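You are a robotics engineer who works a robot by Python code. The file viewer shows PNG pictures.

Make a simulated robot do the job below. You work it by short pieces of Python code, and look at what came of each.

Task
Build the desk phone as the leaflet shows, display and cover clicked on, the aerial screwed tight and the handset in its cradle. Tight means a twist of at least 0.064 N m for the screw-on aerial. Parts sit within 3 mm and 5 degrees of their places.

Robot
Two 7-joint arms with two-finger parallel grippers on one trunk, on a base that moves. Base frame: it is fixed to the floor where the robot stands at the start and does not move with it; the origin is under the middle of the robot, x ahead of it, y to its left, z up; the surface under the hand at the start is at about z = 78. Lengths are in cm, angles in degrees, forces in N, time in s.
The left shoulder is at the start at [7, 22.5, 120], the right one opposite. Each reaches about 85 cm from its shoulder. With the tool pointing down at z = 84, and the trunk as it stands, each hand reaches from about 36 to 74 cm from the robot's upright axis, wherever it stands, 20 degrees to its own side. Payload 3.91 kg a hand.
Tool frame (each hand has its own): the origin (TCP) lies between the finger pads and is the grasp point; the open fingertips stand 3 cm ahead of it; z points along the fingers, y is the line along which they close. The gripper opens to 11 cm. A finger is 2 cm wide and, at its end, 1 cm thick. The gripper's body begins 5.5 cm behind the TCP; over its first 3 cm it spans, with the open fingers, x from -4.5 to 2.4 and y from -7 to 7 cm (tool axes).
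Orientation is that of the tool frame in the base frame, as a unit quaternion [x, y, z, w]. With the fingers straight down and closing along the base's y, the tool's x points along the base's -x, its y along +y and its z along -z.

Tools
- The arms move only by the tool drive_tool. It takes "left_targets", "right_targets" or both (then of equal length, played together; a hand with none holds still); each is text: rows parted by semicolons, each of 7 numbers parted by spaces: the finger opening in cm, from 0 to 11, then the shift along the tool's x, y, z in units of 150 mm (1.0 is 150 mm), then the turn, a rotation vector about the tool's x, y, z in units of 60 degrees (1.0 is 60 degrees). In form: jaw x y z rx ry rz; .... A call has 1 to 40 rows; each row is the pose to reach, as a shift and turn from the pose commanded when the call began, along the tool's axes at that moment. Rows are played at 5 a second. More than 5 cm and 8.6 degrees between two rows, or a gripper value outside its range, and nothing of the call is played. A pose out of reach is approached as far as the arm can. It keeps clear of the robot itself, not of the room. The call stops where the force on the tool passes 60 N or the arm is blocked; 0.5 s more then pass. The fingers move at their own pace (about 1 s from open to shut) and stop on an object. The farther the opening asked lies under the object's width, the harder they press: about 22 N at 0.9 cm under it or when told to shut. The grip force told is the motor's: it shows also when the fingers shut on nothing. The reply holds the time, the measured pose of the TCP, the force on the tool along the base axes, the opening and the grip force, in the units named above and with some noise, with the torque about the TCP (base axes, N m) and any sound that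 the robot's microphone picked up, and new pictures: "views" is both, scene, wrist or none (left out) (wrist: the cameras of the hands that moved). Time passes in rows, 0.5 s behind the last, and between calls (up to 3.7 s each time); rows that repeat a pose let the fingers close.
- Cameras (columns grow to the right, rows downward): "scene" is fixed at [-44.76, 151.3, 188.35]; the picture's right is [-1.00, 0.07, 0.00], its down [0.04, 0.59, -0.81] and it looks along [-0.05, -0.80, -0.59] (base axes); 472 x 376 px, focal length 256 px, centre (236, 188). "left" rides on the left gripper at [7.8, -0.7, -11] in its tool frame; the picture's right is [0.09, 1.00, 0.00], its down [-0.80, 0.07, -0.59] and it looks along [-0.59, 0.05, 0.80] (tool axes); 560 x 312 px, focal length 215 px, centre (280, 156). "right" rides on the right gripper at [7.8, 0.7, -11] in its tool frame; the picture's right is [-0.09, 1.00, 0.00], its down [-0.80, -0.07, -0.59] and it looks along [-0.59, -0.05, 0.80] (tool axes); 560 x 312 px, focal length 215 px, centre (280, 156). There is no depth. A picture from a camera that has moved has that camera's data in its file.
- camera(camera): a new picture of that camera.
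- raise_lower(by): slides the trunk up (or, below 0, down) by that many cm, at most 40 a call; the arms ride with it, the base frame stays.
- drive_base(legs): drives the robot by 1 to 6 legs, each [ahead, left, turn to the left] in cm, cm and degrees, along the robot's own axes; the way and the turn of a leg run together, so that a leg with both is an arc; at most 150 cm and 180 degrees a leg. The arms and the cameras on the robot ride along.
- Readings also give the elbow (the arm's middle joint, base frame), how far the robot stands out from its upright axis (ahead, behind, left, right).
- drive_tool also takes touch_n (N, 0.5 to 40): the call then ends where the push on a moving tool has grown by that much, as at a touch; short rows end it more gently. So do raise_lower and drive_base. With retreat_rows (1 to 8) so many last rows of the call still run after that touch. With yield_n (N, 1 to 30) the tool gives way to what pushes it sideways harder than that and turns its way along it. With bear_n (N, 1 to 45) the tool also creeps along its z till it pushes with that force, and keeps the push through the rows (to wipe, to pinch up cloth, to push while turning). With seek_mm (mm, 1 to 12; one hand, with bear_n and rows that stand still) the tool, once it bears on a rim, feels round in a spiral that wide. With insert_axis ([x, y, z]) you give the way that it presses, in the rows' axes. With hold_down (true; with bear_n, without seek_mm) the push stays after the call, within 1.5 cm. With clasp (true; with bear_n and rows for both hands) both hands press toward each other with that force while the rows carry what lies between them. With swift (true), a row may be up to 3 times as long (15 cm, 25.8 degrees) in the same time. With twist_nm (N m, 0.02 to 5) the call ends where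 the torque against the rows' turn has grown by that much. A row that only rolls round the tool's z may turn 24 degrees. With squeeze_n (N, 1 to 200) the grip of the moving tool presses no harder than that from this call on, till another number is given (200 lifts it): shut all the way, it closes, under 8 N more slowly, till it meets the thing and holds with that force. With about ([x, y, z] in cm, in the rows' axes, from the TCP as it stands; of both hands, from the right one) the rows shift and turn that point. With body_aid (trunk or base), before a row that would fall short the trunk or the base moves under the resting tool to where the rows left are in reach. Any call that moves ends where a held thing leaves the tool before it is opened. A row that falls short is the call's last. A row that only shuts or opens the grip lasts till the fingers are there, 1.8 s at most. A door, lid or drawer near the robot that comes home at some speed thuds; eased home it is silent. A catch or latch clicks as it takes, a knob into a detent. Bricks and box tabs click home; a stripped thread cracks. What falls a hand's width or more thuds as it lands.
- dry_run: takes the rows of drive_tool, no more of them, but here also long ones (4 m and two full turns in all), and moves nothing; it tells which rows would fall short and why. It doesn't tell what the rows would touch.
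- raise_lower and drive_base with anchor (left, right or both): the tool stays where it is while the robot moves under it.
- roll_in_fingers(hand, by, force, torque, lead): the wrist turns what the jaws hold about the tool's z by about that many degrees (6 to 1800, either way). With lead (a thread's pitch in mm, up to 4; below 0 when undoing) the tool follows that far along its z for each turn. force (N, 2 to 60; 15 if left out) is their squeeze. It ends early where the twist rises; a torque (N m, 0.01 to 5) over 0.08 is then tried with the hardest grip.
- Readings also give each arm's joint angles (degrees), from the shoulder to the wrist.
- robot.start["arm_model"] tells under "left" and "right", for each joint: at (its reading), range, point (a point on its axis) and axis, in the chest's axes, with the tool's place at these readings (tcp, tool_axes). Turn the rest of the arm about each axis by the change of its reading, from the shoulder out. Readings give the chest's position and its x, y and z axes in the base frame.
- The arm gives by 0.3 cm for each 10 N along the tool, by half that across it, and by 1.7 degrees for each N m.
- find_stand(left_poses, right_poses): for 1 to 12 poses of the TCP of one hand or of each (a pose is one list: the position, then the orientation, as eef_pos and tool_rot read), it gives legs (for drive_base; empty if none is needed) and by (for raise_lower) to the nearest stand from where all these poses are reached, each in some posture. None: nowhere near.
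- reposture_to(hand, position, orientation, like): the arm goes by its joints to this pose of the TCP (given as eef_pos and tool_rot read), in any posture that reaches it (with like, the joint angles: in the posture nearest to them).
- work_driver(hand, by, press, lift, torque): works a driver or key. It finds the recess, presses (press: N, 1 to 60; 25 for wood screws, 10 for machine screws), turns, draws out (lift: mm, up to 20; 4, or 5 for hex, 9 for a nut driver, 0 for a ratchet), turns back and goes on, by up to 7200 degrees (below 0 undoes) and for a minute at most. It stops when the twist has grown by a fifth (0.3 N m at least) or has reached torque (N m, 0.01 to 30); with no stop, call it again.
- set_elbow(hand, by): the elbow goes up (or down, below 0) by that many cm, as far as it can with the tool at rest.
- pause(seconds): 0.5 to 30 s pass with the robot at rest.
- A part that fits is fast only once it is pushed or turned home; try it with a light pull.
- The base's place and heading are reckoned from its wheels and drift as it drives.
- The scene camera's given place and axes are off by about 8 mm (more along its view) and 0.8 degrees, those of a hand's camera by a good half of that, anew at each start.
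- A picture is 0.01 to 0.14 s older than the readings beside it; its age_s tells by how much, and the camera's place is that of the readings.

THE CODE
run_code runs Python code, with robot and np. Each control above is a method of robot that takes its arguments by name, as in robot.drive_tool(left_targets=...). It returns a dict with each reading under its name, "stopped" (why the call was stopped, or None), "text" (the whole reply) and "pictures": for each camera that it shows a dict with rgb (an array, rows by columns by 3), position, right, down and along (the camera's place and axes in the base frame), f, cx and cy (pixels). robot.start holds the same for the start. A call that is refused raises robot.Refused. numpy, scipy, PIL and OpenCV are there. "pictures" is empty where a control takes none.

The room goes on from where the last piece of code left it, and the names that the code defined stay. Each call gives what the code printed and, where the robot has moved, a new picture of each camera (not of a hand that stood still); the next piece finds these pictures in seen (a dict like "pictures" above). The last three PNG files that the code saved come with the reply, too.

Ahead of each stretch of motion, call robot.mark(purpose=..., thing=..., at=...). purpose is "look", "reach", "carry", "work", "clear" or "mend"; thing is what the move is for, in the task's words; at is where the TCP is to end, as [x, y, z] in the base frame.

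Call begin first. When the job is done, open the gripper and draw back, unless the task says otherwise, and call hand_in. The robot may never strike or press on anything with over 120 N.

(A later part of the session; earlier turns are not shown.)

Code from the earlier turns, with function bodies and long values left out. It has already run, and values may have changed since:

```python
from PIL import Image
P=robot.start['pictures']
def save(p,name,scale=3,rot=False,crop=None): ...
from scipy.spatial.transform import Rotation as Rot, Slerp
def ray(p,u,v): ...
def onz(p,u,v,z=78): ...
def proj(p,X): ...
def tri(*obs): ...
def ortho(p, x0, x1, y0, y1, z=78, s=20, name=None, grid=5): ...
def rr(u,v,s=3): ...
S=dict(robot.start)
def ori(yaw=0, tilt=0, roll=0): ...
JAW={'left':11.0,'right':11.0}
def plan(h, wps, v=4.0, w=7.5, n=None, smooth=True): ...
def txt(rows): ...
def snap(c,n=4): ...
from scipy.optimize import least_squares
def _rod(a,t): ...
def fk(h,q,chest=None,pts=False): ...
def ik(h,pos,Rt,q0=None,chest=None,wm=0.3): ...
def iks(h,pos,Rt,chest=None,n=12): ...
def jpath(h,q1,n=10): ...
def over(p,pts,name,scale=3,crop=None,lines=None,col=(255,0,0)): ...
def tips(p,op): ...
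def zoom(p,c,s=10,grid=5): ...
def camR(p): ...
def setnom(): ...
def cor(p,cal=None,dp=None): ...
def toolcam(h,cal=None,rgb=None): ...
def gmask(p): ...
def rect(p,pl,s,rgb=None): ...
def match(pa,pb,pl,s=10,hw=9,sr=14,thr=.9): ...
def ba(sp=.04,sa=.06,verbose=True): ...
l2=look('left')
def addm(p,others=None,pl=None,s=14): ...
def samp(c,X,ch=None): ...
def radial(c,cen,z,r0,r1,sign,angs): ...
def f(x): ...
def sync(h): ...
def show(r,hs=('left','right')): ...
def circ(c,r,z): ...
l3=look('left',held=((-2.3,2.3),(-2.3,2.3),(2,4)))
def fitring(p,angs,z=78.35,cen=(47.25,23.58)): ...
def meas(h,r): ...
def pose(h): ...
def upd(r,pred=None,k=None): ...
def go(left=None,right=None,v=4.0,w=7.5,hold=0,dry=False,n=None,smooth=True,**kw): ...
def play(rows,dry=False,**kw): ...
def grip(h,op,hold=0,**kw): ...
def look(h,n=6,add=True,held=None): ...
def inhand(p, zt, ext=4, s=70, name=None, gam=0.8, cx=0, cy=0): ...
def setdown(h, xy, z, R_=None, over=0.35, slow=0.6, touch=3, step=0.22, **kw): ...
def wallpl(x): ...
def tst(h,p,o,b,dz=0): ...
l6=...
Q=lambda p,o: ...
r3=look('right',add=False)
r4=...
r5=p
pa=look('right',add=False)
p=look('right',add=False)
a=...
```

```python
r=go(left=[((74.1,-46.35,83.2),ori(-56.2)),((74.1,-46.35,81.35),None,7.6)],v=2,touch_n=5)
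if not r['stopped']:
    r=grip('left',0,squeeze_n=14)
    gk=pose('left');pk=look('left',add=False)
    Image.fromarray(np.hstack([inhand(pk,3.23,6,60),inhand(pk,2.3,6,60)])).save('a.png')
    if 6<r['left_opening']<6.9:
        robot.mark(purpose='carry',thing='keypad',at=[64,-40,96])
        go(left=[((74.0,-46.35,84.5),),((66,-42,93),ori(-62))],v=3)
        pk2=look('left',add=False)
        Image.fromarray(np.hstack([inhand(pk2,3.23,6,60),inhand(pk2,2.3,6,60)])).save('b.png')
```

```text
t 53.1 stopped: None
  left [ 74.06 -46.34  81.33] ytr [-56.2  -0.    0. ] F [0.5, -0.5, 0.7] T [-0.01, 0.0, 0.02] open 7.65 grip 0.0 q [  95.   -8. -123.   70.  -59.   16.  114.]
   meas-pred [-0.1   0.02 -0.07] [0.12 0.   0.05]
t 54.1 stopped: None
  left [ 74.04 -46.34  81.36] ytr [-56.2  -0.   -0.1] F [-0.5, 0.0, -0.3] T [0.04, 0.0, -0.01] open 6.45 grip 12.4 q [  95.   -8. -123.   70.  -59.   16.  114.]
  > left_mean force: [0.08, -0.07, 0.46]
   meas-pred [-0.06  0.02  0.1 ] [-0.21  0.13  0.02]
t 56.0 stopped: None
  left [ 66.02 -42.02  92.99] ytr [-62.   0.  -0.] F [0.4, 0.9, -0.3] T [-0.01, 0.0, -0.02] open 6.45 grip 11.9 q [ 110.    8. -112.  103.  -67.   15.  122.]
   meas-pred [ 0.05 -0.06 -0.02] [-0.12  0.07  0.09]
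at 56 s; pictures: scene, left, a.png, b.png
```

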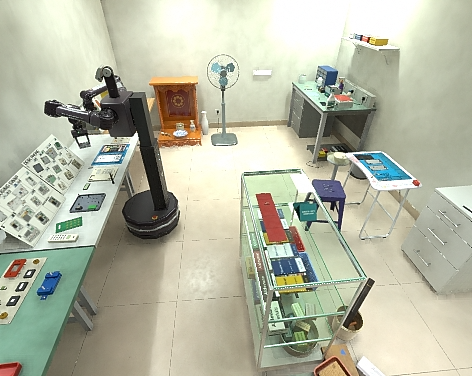

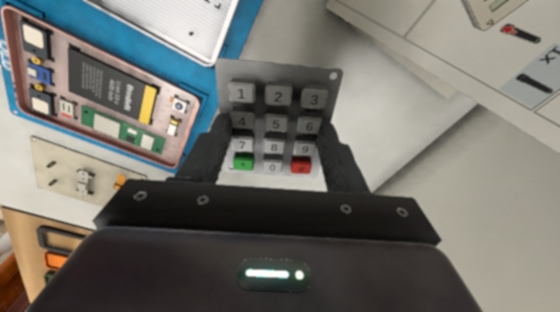

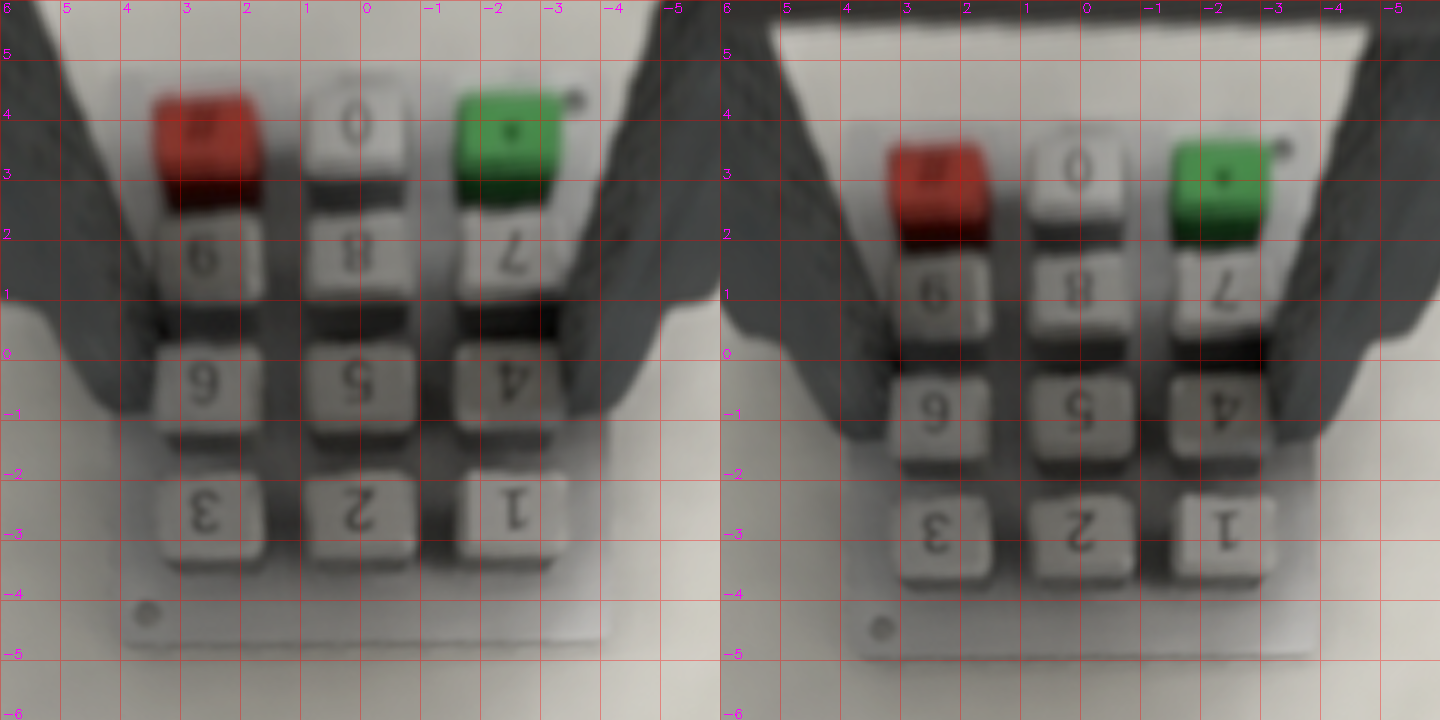

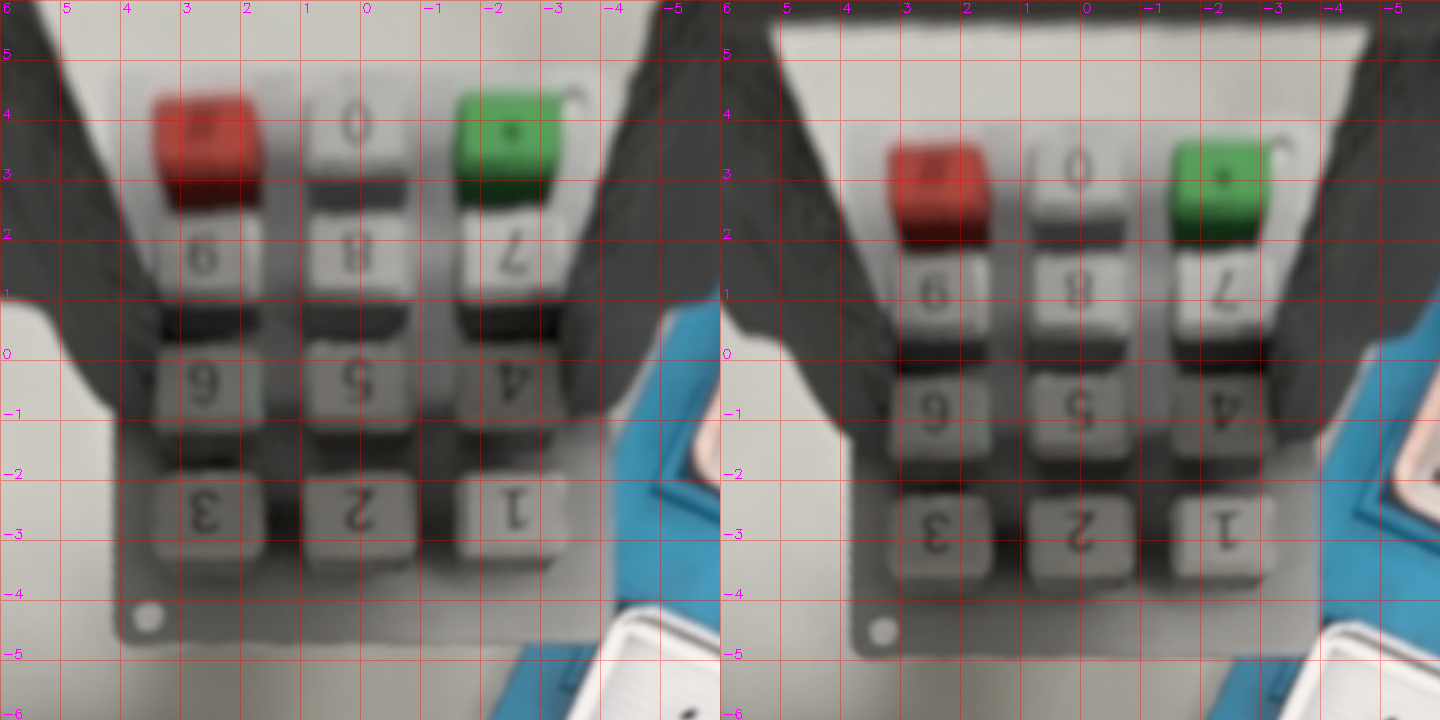

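```python
sc0=P['scene']
# correct the scene camera with known bench points
obj=np.array([[32.83,32.46,78.6],[34.85,3.77,78.7],[51.95,-.2,78.6],[59.3,-26,78.3],[39.1,38.9,78.1],[51.6,44.5,78.1],[54.9,36.7,78.1],[42.3,31.2,78.1],[0,0,26]])
img=np.array([[582,944],[654,773],[520,760],[543,648],[492,988],[336,1036],[337,981],[491,940],[0,0]])/6+[0,60]
img[[4,7]]=img[[4,7]]
def sccor(x):
    Rr=Rot.from_rotvec(np.radians(x[3:]));return dict(sc0,position=sc0['position']+x[:3],right=Rr.apply(sc0['right']),down=Rr.apply(sc0['down']),along=Rr.apply(sc0['along']))
s=least_squares(lambda x:np.r_[((proj(sccor(x),obj[:8])-img[:8])/.4).ravel(),x/[1,1,1,.8,.8,.8]],np.zeros(6));print(s.x,s.fun[:16]);SCN=sccor(s.x)
for uv in[(93,315),(97,313),(90,331)]: print(onz(SCN,*uv,0))
for b in[(5,27),(5,29)]:
    for h,p,y in[('right',(44.9,15.3,86),93),('right',(59.3,-26,81.1),3),('right',(47,37.7,81.1),23),('right',(47,37.7,86),23),('right',(44.5,15.3,82.1),3),('right',(44.5,15.3,86),3),('left',(41,15,82.5),-177),('right',(45,-17,82),3),('right',(34.2,-3.3,83),3),('right',(34.2,-3.3,92),3)]: tst(h,p,ori(y),b)
print(robot.find_stand(left_poses=[Q((41,15.2,82.6),ori(-177)),Q((45,49.5,82),ori(0))],right_poses=[Q((44.9,15.3,81.3),ori(93)),Q((59.3,-26,81.1),ori(3)),Q((47,37.7,81),ori(23)),Q((44,15.3,82.2),ori(3)),Q((45,-17,81.5),ori(3))])['text'])
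```

```text
[-0.3   1.72 -0.45  0.36  0.58  0.54] [-0.66 -1.02  0.4   0.31 -0.26 -0.78  0.02 -0.79  0.24  1.58 -0.99  0.72  0.85  0.13  0.55 -0.16]
[52.28 52.15  0.  ]
[49.93 50.78  0.  ]
[50.   63.51  0.  ]
right (44.9, 15.3, 86) base (5, 27) -> (array([ 103.,   32., -120.,  113.,  -65.,    1.,   76.]), 19, [[38.0, -10.0, 125.0], [45.0, 15.0, 113.0]])
right (59.3, -26, 81.1) base (5, 27) -> (array([  83.,   46., -114.,   36.,  -68.,   20.,   82.]), 16, [[34.0, -16.0, 116.0], [60.0, -23.0, 107.0]])
right (47, 37.7, 81.1) base (5, 27) -> (array([  85.,   -9., -109.,   71.,  -71.,    1.,  149.]), 13, [[41.0, 11.0, 117.0], [47.0, 38.0, 108.0]])
right (47, 37.7, 86) base (5, 27) -> (array([  95.,   -9., -110.,   77.,  -70.,    9.,  154.]), 14, [[41.0, 11.0, 122.0], [46.0, 38.0, 112.0]])
right (44.5, 15.3, 82.1) base (5, 27) -> (array([  90.,   34., -113.,  109.,  -69.,   -7.,  162.]), 10, [[38.0, -10.0, 119.0], [45.0, 15.0, 109.0]])
right (44.5, 15.3, 86) base (5, 27) -> (array([  98.,   34., -115.,  113.,  -69.,   -1.,  165.]), 7, [[38.0, -10.0, 123.0], [45.0, 15.0, 113.0]])
left (41, 15, 82.5) base (5, 27) -> (array([  92.,  -13., -113.,   83.,  -67.,    5.,    9.]), 10, [[40.0, 41.0, 120.0], [40.0, 15.0, 109.0]])
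right (45, -17, 82) base (5, 27) -> (array([ 76.,  79., -96.,  97., -71.,  -5., 104.]), 13, [[19.0, -24.0, 118.0], [45.0, -18.0, 108.0]])
right (34.2, -3.3, 83) base (5, 27) -> (array([ 67.,  83., -91., 131., -73., -18., 133.]), 11, [[17.0, -25.0, 118.0], [36.0, -5.0, 109.0]])
right (34.2, -3.3, 92) base (5, 27) -> (array([ 130.,   85., -135.,  139.,  -84.,   -2.,  141.]), 0, [[16.0, -25.0, 122.0], [34.0, -3.0, 119.0]])
right (44.9, 15.3, 86) base (5, 29) -> (array([ 102.,   36., -120.,  114.,  -65.,    0.,   73.]), 19, [[37.0, -9.0, 124.0], [45.0, 15.0, 113.0]])
right (59.3, -26, 81.1) base (5, 29) -> (array([  83.,   43., -122.,   29.,  -66.,   28.,   81.]), 18, [[35.0, -12.0, 116.0], [60.0, -22.0, 107.0]])
right (47, 37.7, 81.1) base (5, 29) -> (array([  86.,   -5., -110.,   76.,  -70.,    1.,  149.]), 14, [[41.0, 11.0, 117.0], [47.0, 38.0, 108.0]])
right (47, 37.7, 86) base (5, 29) -> (array([  95.,   -5., -111.,   82.,  -70.,    8.,  154.]), 14, [[41.0, 11.0, 122.0], [46.0, 38.0, 112.0]])
right (44.5, 15.3, 82.1) base (5, 29) -> (array([  90.,   38., -113.,  110.,  -69.,   -8.,  159.]), 13, [[37.0, -10.0, 119.0], [45.0, 15.0, 109.0]])
right (44.5, 15.3, 86) base (5, 29) -> (array([  99.,   38., -115.,  115.,  -69.,   -2.,  162.]), 10, [[36.0, -10.0, 123.0], [45.0, 15.0, 113.0]])
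left (41, 15, 82.5) base (5, 29) -> (array([  91.,  -16., -113.,   78.,  -68.,    5.,    8.]), 7, [[40.0, 42.0, 120.0], [40.0, 15.0, 109.0]])
right (45, -17, 82) base (5, 29) -> (array([ 75.,  80., -94.,  94., -71.,  -4., 101.]), 13, [[19.0, -23.0, 118.0], [45.0, -18.0, 108.0]])
right (34.2, -3.3, 83) base (5, 29) -> (array([ 57.,  86., -80., 129., -73., -17., 128.]), 11, [[15.0, -23.0, 118.0], [36.0, -5.0, 109.0]])
right (34.2, -3.3, 92) base (5, 29) -> None
legs: [[-7.5, 67.5, 0.0]]
by: 0.0
at 56 s; pictures: scene
```

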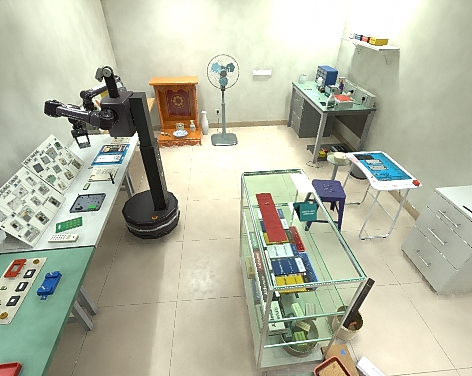

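```python
robot.mark(purpose='carry',thing='amber strip',at=[44.9,15.4,81.35])
hd=np.radians(S['robot x, y, heading'][2]);d=np.array([6,26])-np.array(S['chest position'][:2])
r=upd(robot.drive_base(legs=[[float(d[0]*np.cos(hd)+d[1]*np.sin(hd)),float(-d[0]*np.sin(hd)+d[1]*np.cos(hd)),0]]));show(r);print(r['robot x, y, heading'],r['chest position'])
l9=look('left',add=False,held=((-5,5),(-4.3,4.3),(2,3.6)));r6=look('right',add=False,held=((-2.8,2.8),(-1.2,1.2),(2.5,3.3)))
save(r6,'a.png',3,True)
a=dict(left=[((44,52,93),ori(-150))],right=[((44,11,88),ori(93.2)),((44.9,15.4,84.5),)],w=8)
go(**a,dry=True)
```

```text
t 60.2 stopped: None
  left [46.88 24.94 93.05] ytr [-61.9   0.2  -0.1] F [0.0, 0.8, 0.2] T [-0.01, 0.02, 0.0] open 6.45 grip 12.1 q [ 110.    8. -112.  103.  -67.   15.  122.]
  right [45.86 -0.98 94.98] ytr [93.2  0.2  0.3] F [0.2, -1.2, -0.6] T [0.03, -0.01, 0.02] open 1.74 grip 12.1 q [ 122.   64. -124.  123.  -79.    9.   52.]
[5.82, 26.87, 0.3] [6.72, 26.72, 119.86]
13 rows: every row is in reach
at 60 s; pictures: scene, right, left, a.png
```

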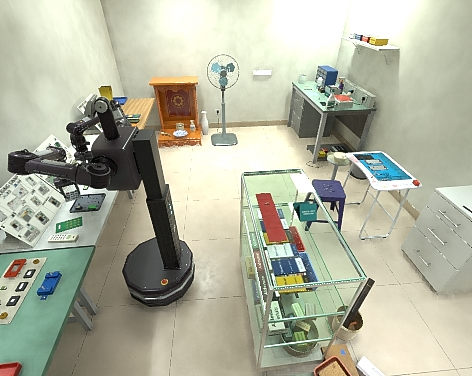

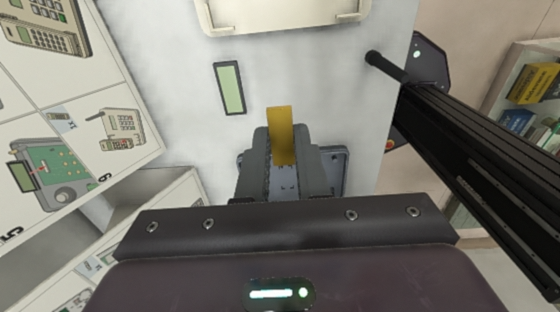

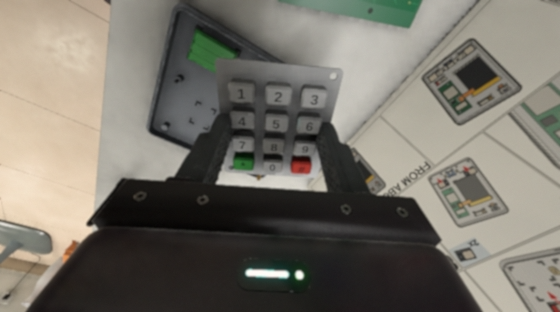

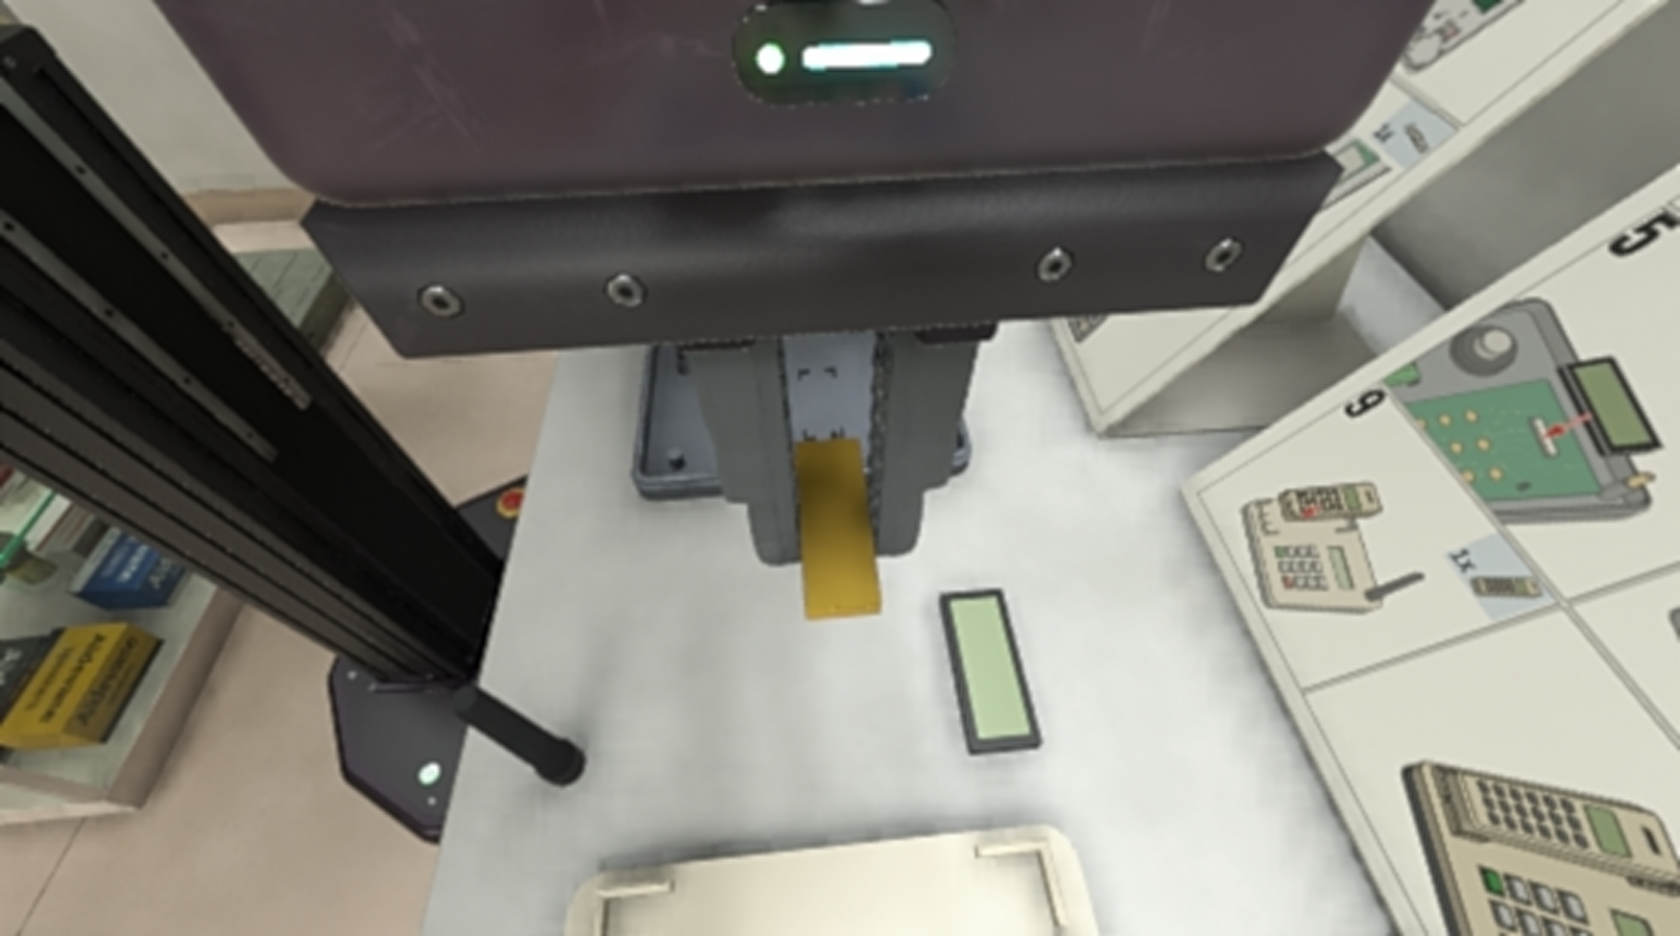

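```python
a=dict(left=[((43,61,93),ori(-150))],right=[((45,11,88),ori(93.2)),((44.9,15.4,84.0),)],w=8)
if go(**a,dry=True):
    go(**a)
    r7=look('right',add=False,held=((-2.8,2.8),(-1.2,1.2),(2.5,3.3)));l10=look('left',add=False)
    save(r7,'a.png',3,True)
    Image.fromarray(np.hstack([ortho(cor(q),33,55,7,27,s=42,z=78.35,grid=1) for q in(r7,l9)])).save('b.png')
```

```text
13 rows: every row is in reach
t 64.0 stopped: None
  left [43.01 61.01 92.99] ytr [-149.9    0.1    0. ] F [0.4, 0.1, -0.5] T [0.03, 0.03, 0.0] open 6.45 grip 12.0 q [ 131.   76. -136.  124.  -80.    4.  -16.]
  right [44.91 15.39 83.99] ytr [93.2 -0.  -0. ] F [0.1, 0.1, 0.3] T [-0.01, 0.0, -0.02] open 1.74 grip 12.3 q [  99.   32. -120.  116.  -64.   -4.   78.]
   meas-pred [ 0.04  0.02 -0.03] [-0.19  0.27  0.25]
   meas-pred [ 0.03 -0.03 -0.03] [-0.03 -0.13 -0.06]
at 64 s; pictures: scene, right, left, a.png, b.png
```

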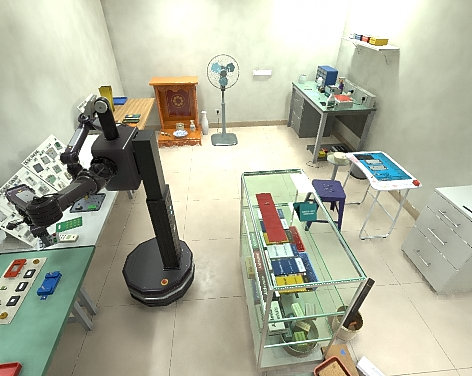

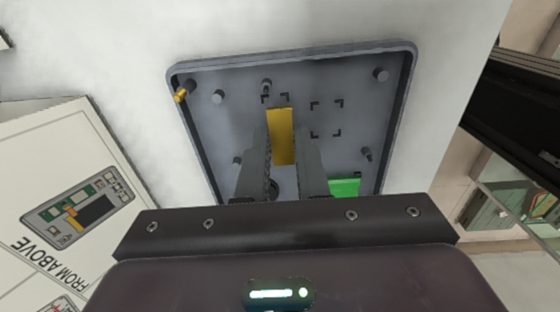

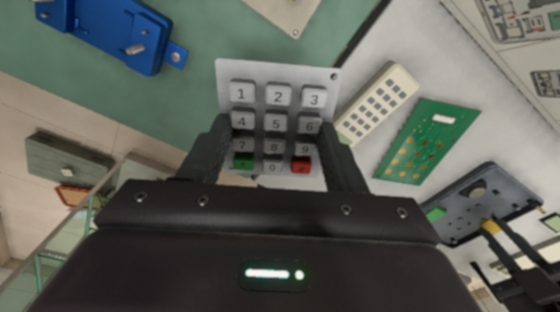

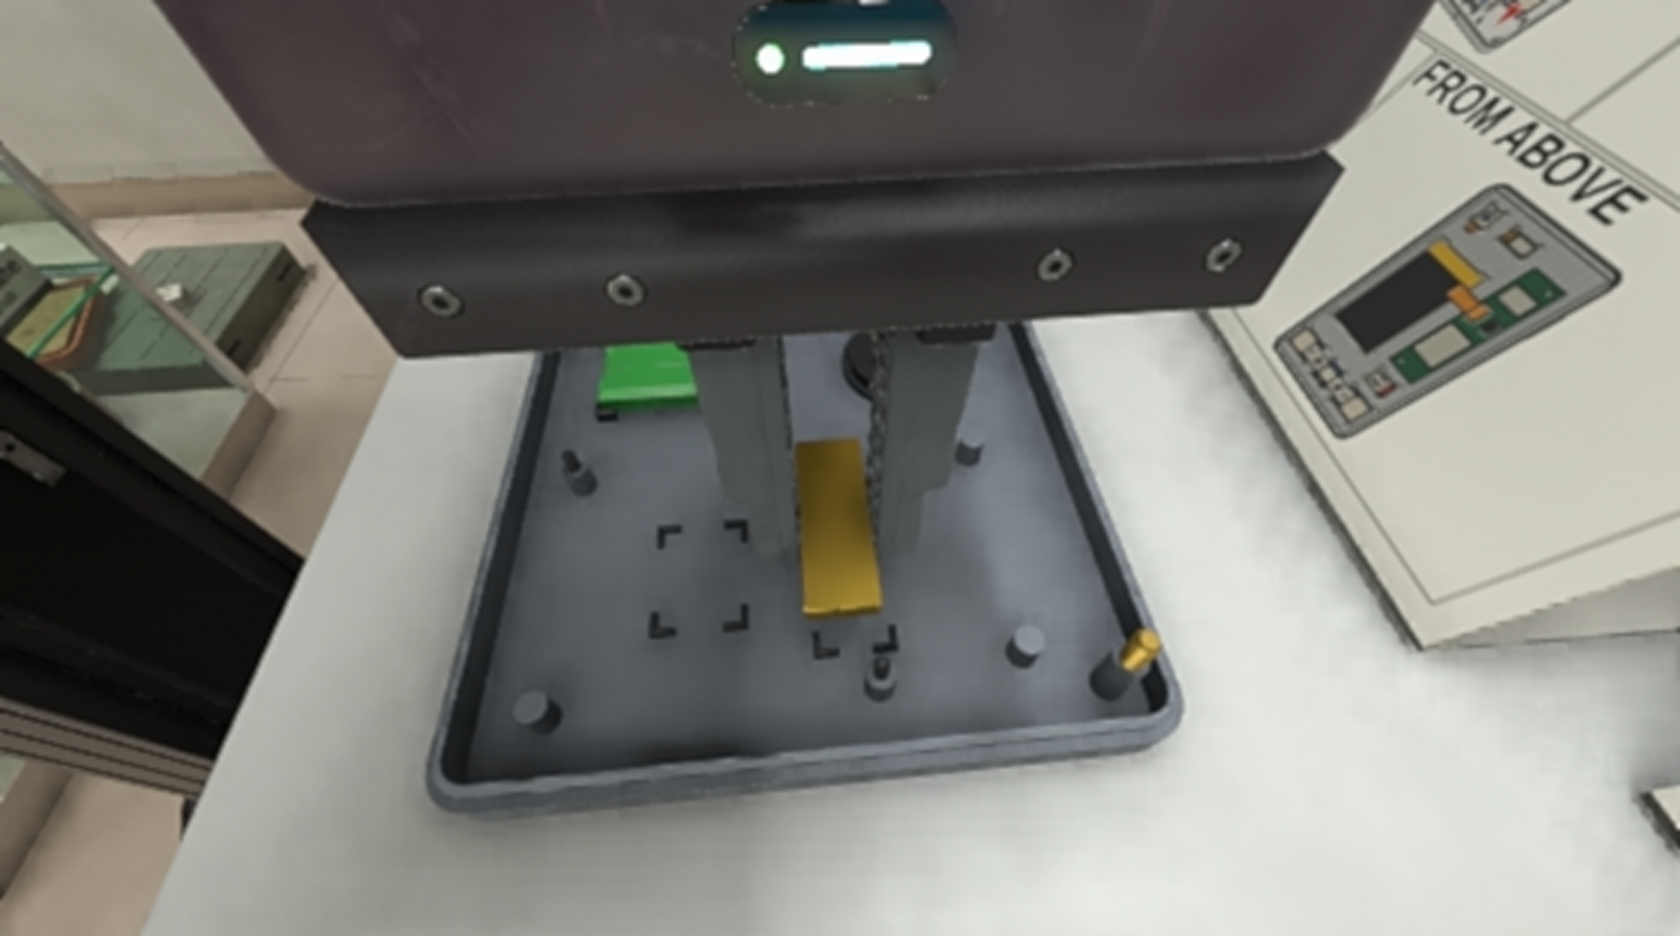

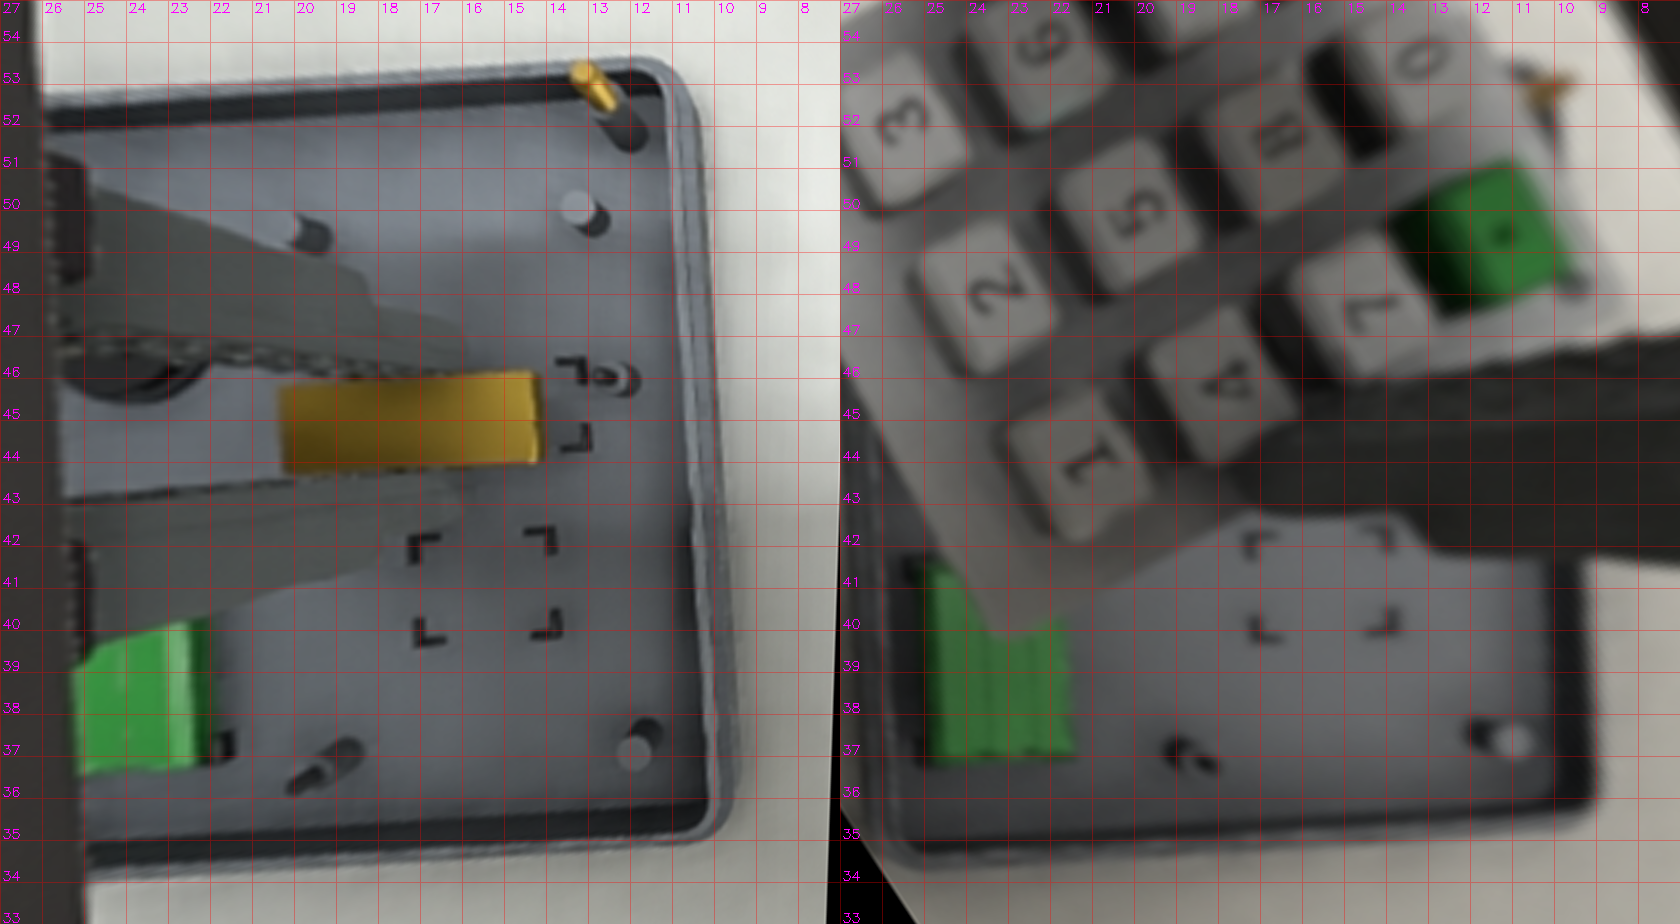

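```python
def Rz(a): return Rot.from_euler('z',a,degrees=True)
def inframe(c,F,gam=1):
    Ri=Rz(-F[2]);return dict(c,position=Ri.apply(c['position']-[F[0],F[1],0]),right=Ri.apply(c['right']),down=Ri.apply(c['down']),along=Ri.apply(c['along']),rgb=c['rgb'] if gam==1 else (255*(c['rgb']/255.)**gam).astype(np.uint8))
def W(F,X):
    X=np.array(X,float)
    if X.shape[-1]==2: return W(F,np.r_[X,0])[:2]
    return Rz(F[2]).apply(X)+[F[0],F[1],0]
F0=np.array([43.45,18.1,3.25]);F1=np.array([43.8,18.35,3.25])
Image.fromarray(np.hstack([ortho(inframe(cor(q),F,.7),-10,11,-10,4,s=60,z=78.35,grid=1) for q,F in((l3,F0),(r7,F1))])).save('a.png')
Image.fromarray(np.hstack([ortho(inframe(cor(q),F,.7),-10,11,-10,4,s=60,z=78.35,grid=1) for q,F in((l2,F0),(l6,F0))])).save('b.png')
```

```text
at 64 s; pictures: a.png, b.png
```

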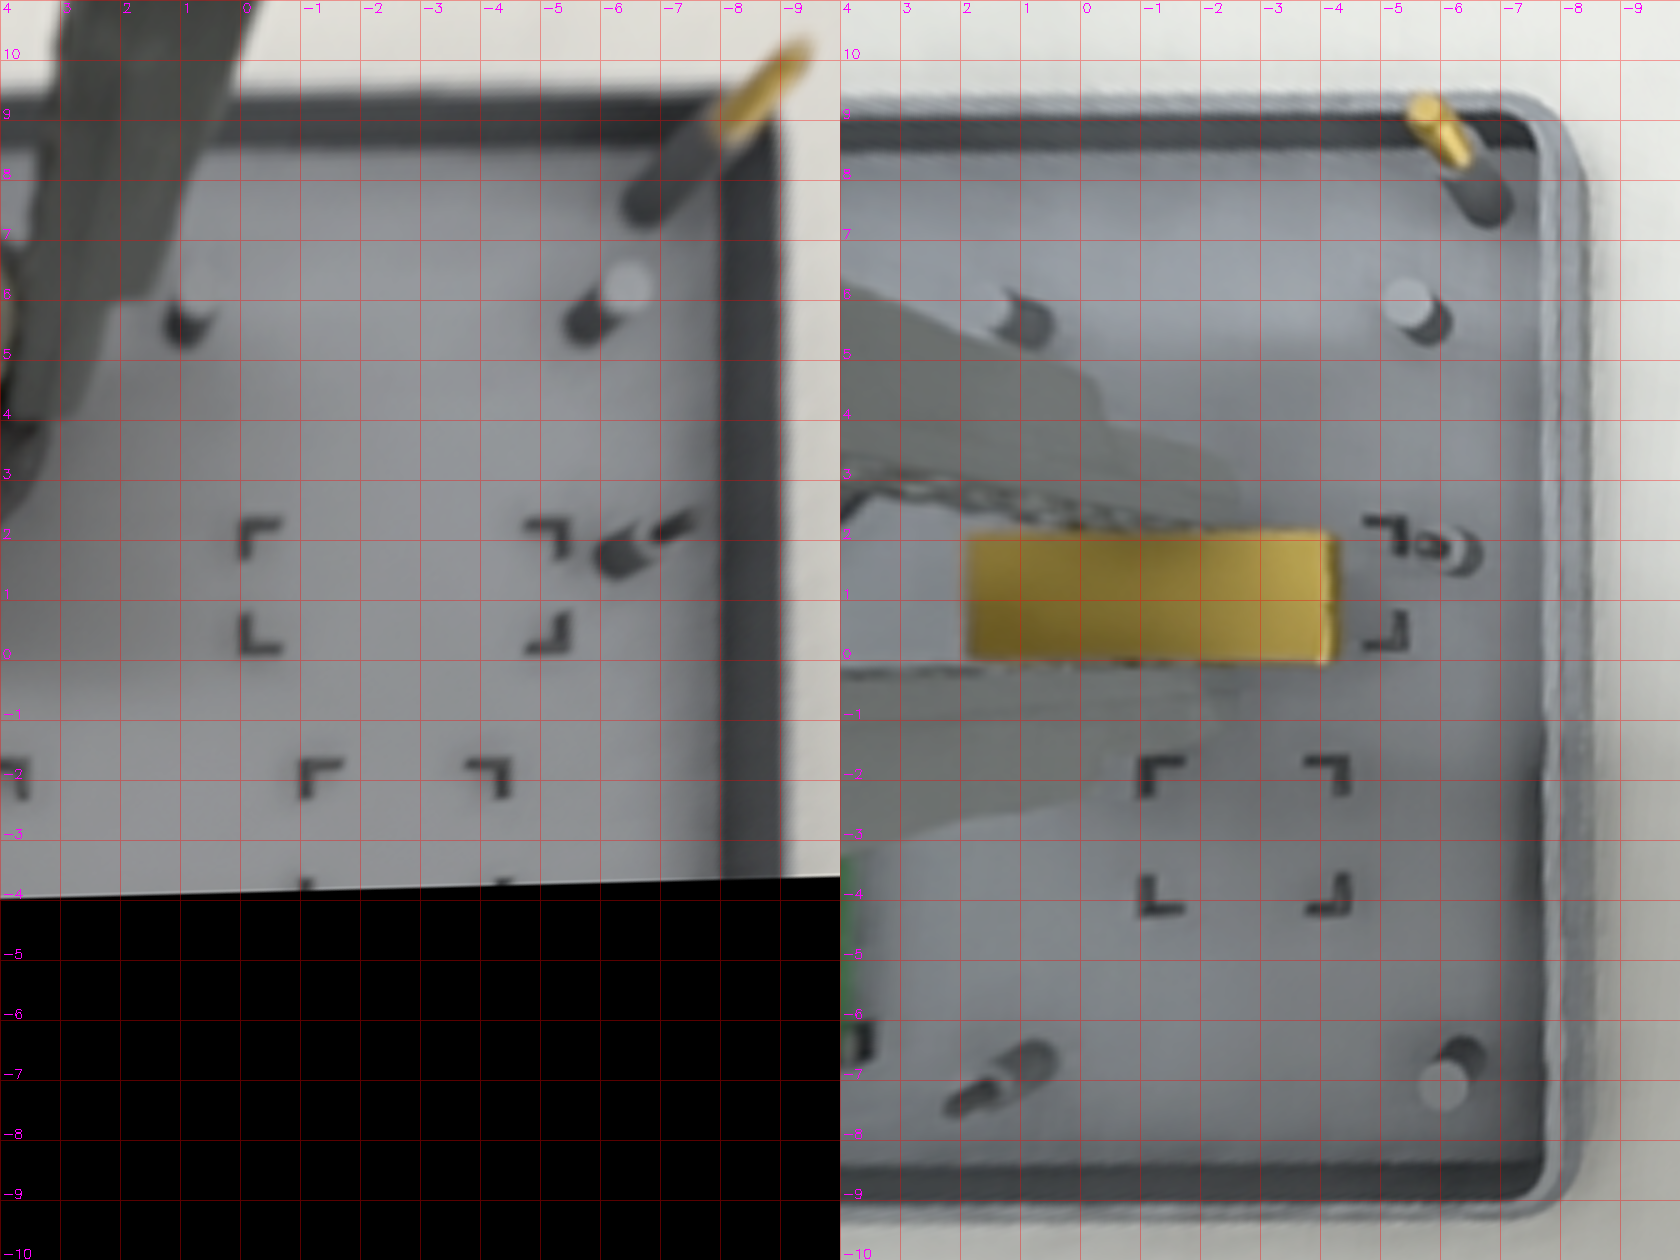

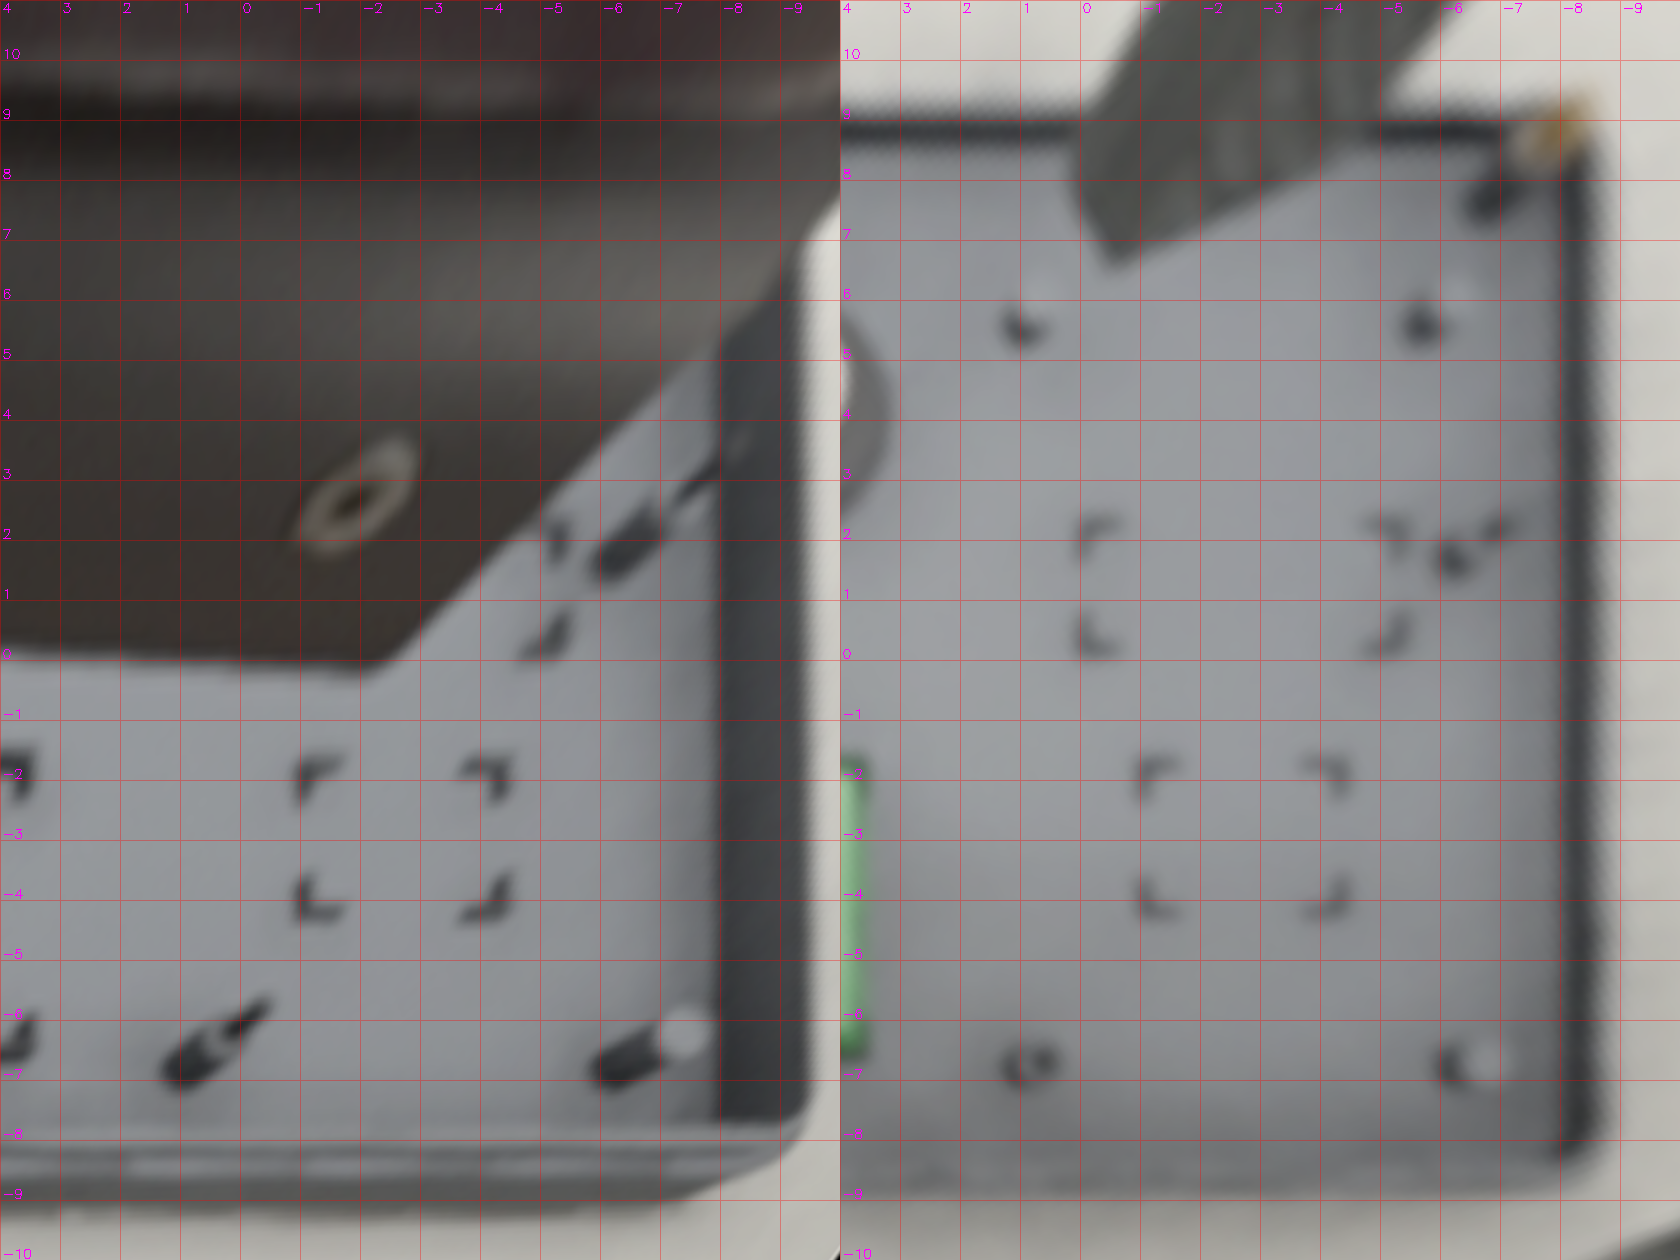

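```python
r=setdown('right',W(F1,(1.28,-2.76)),81.33,ori(93.3),slow=.5,step=.2)
r8=look('right',add=False);save(r8,'a.png',3,True)
ortho(inframe(cor(r8),F1,.7),-8,9,-10,3,s=70,z=78.35,grid=1,name='b.png')
```

```text
t 66.2 stopped: stopped in row 9 (right hand): the force on the tool changed by as much as was asked; the commanded pose now lies on the row's line, as far along as the tool got
  right [45.23 15.65 81.55] ytr [93.2 -0.  -0. ] F [-1.2, -0.1, -0.7] T [-0.01, 0.02, 0.0] open 1.74 grip 12.8 q [  96.   30. -121.  112.  -62.   -6.   76.]
  > stopped in row 9 (right hand): the force on the tool changed by as much as was asked; the commanded pose now lies on the row's line, as far along as the tool got
   meas-pred [ 0.   -0.04  0.  ] [-0.02 -0.13 -0.17]
at 66 s; pictures: scene, right, a.png, b.png
```

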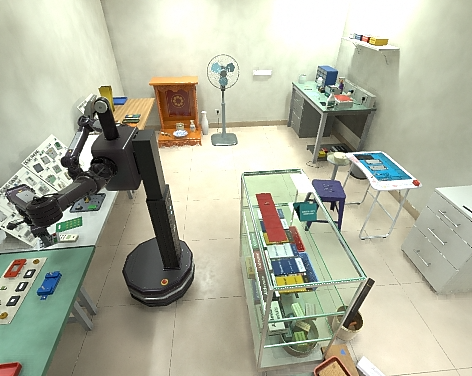

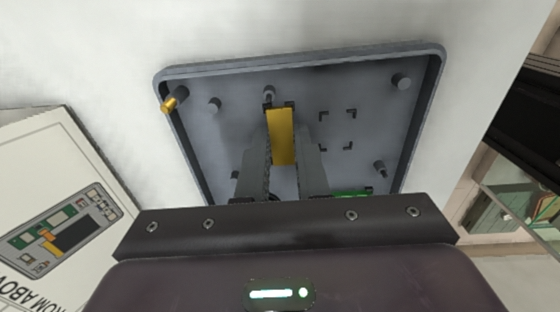

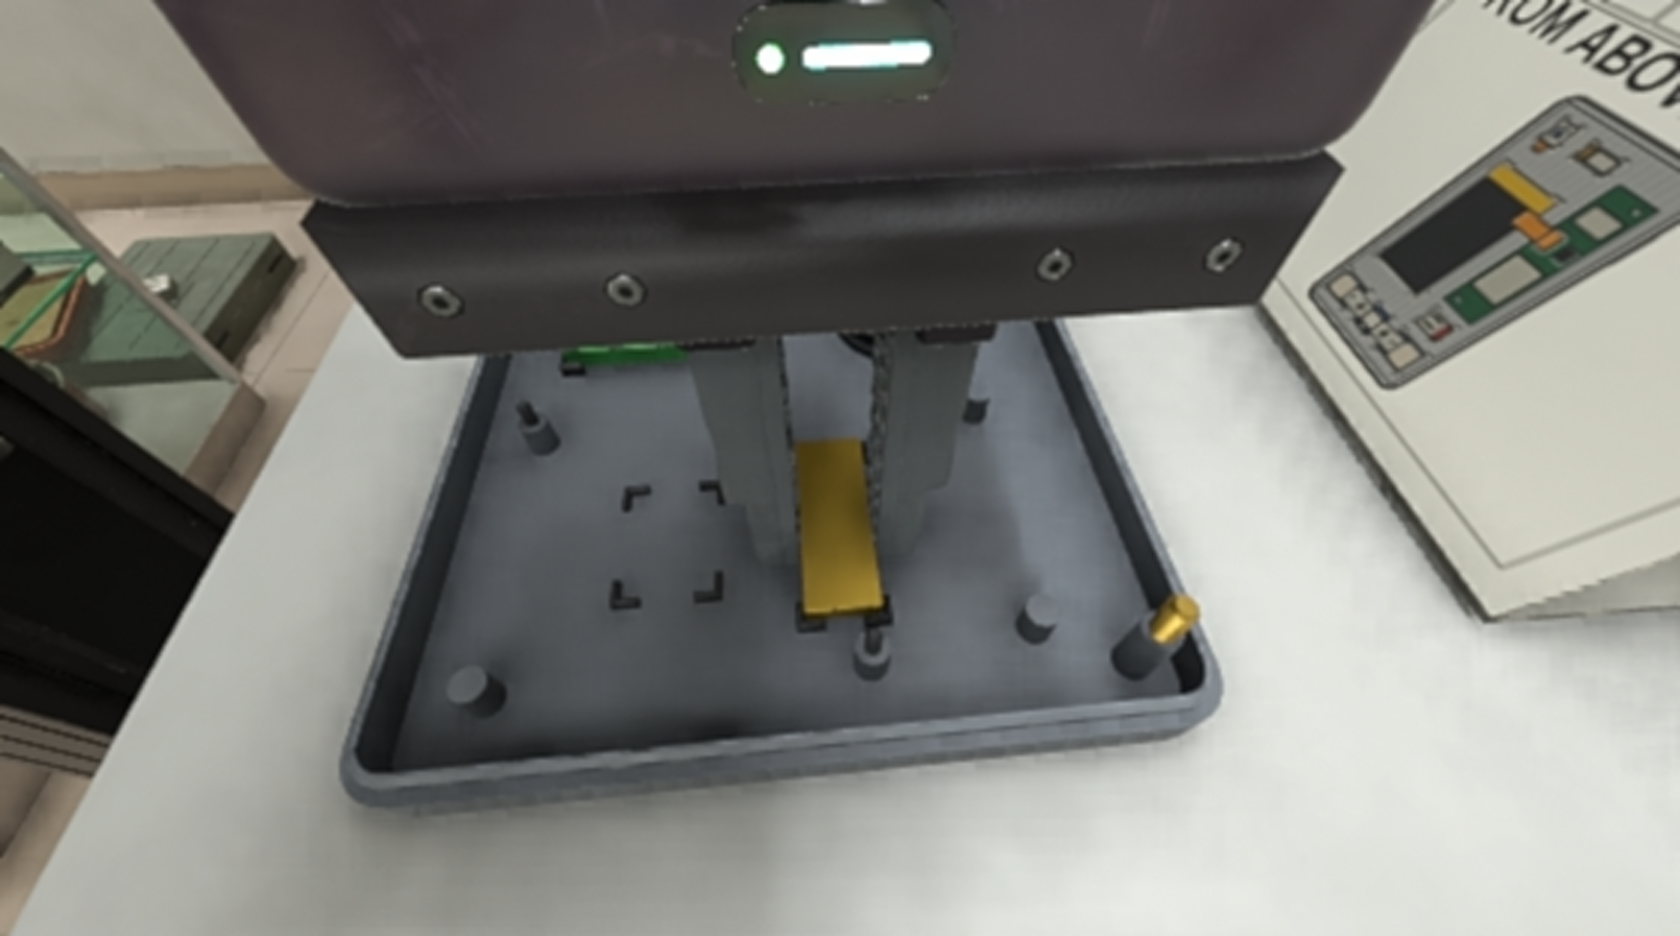

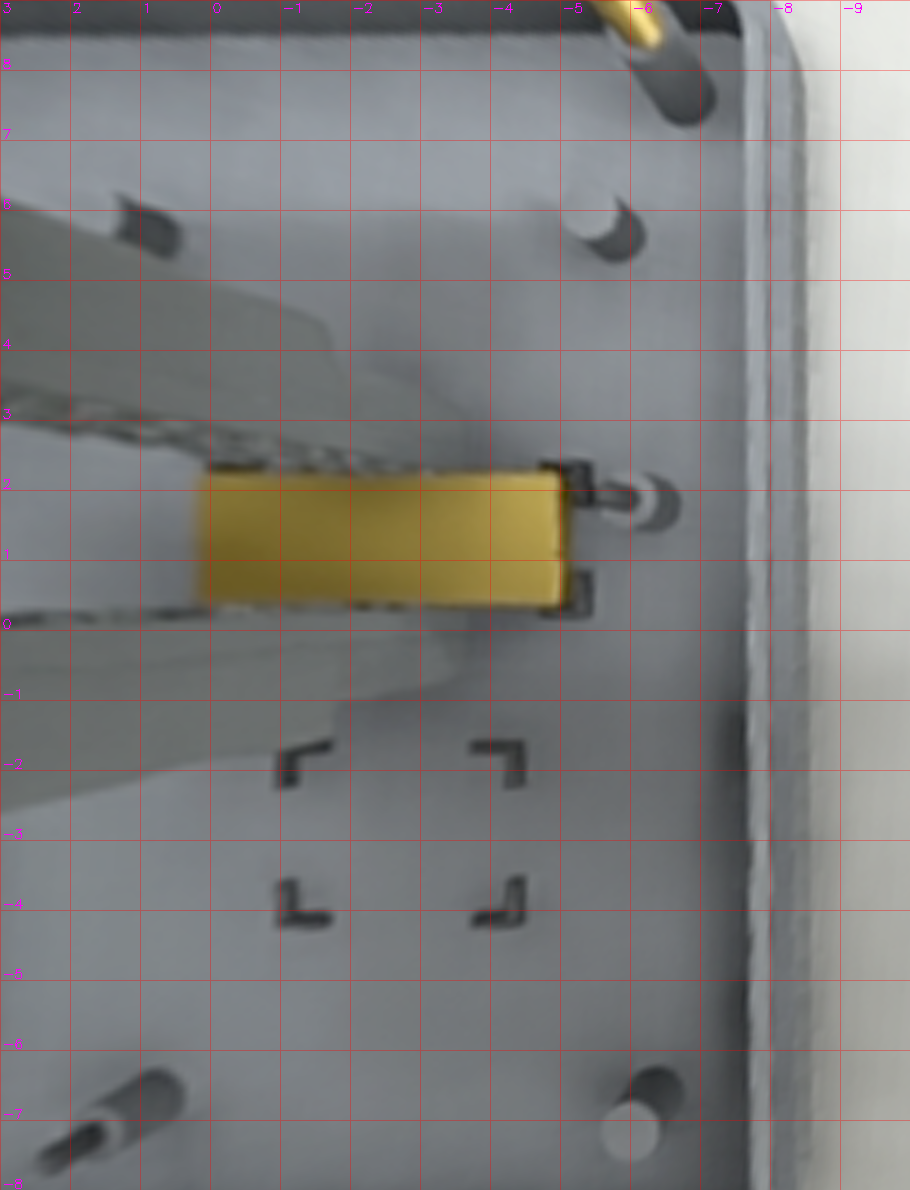

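```python
r8=look('right',16,add=False)
a=ortho(inframe(cor(r8),F1,.5),-.7,3.3,-7,1,s=200,z=78.45,grid=.5)
b=ortho(inframe(cor(r8),F1,.5),-4.9,-.9,-7,1,s=200,z=78.45,grid=.5)
Image.fromarray(np.vstack([a,b])).save('a.png')
```

```text
at 66 s; pictures: a.png
```

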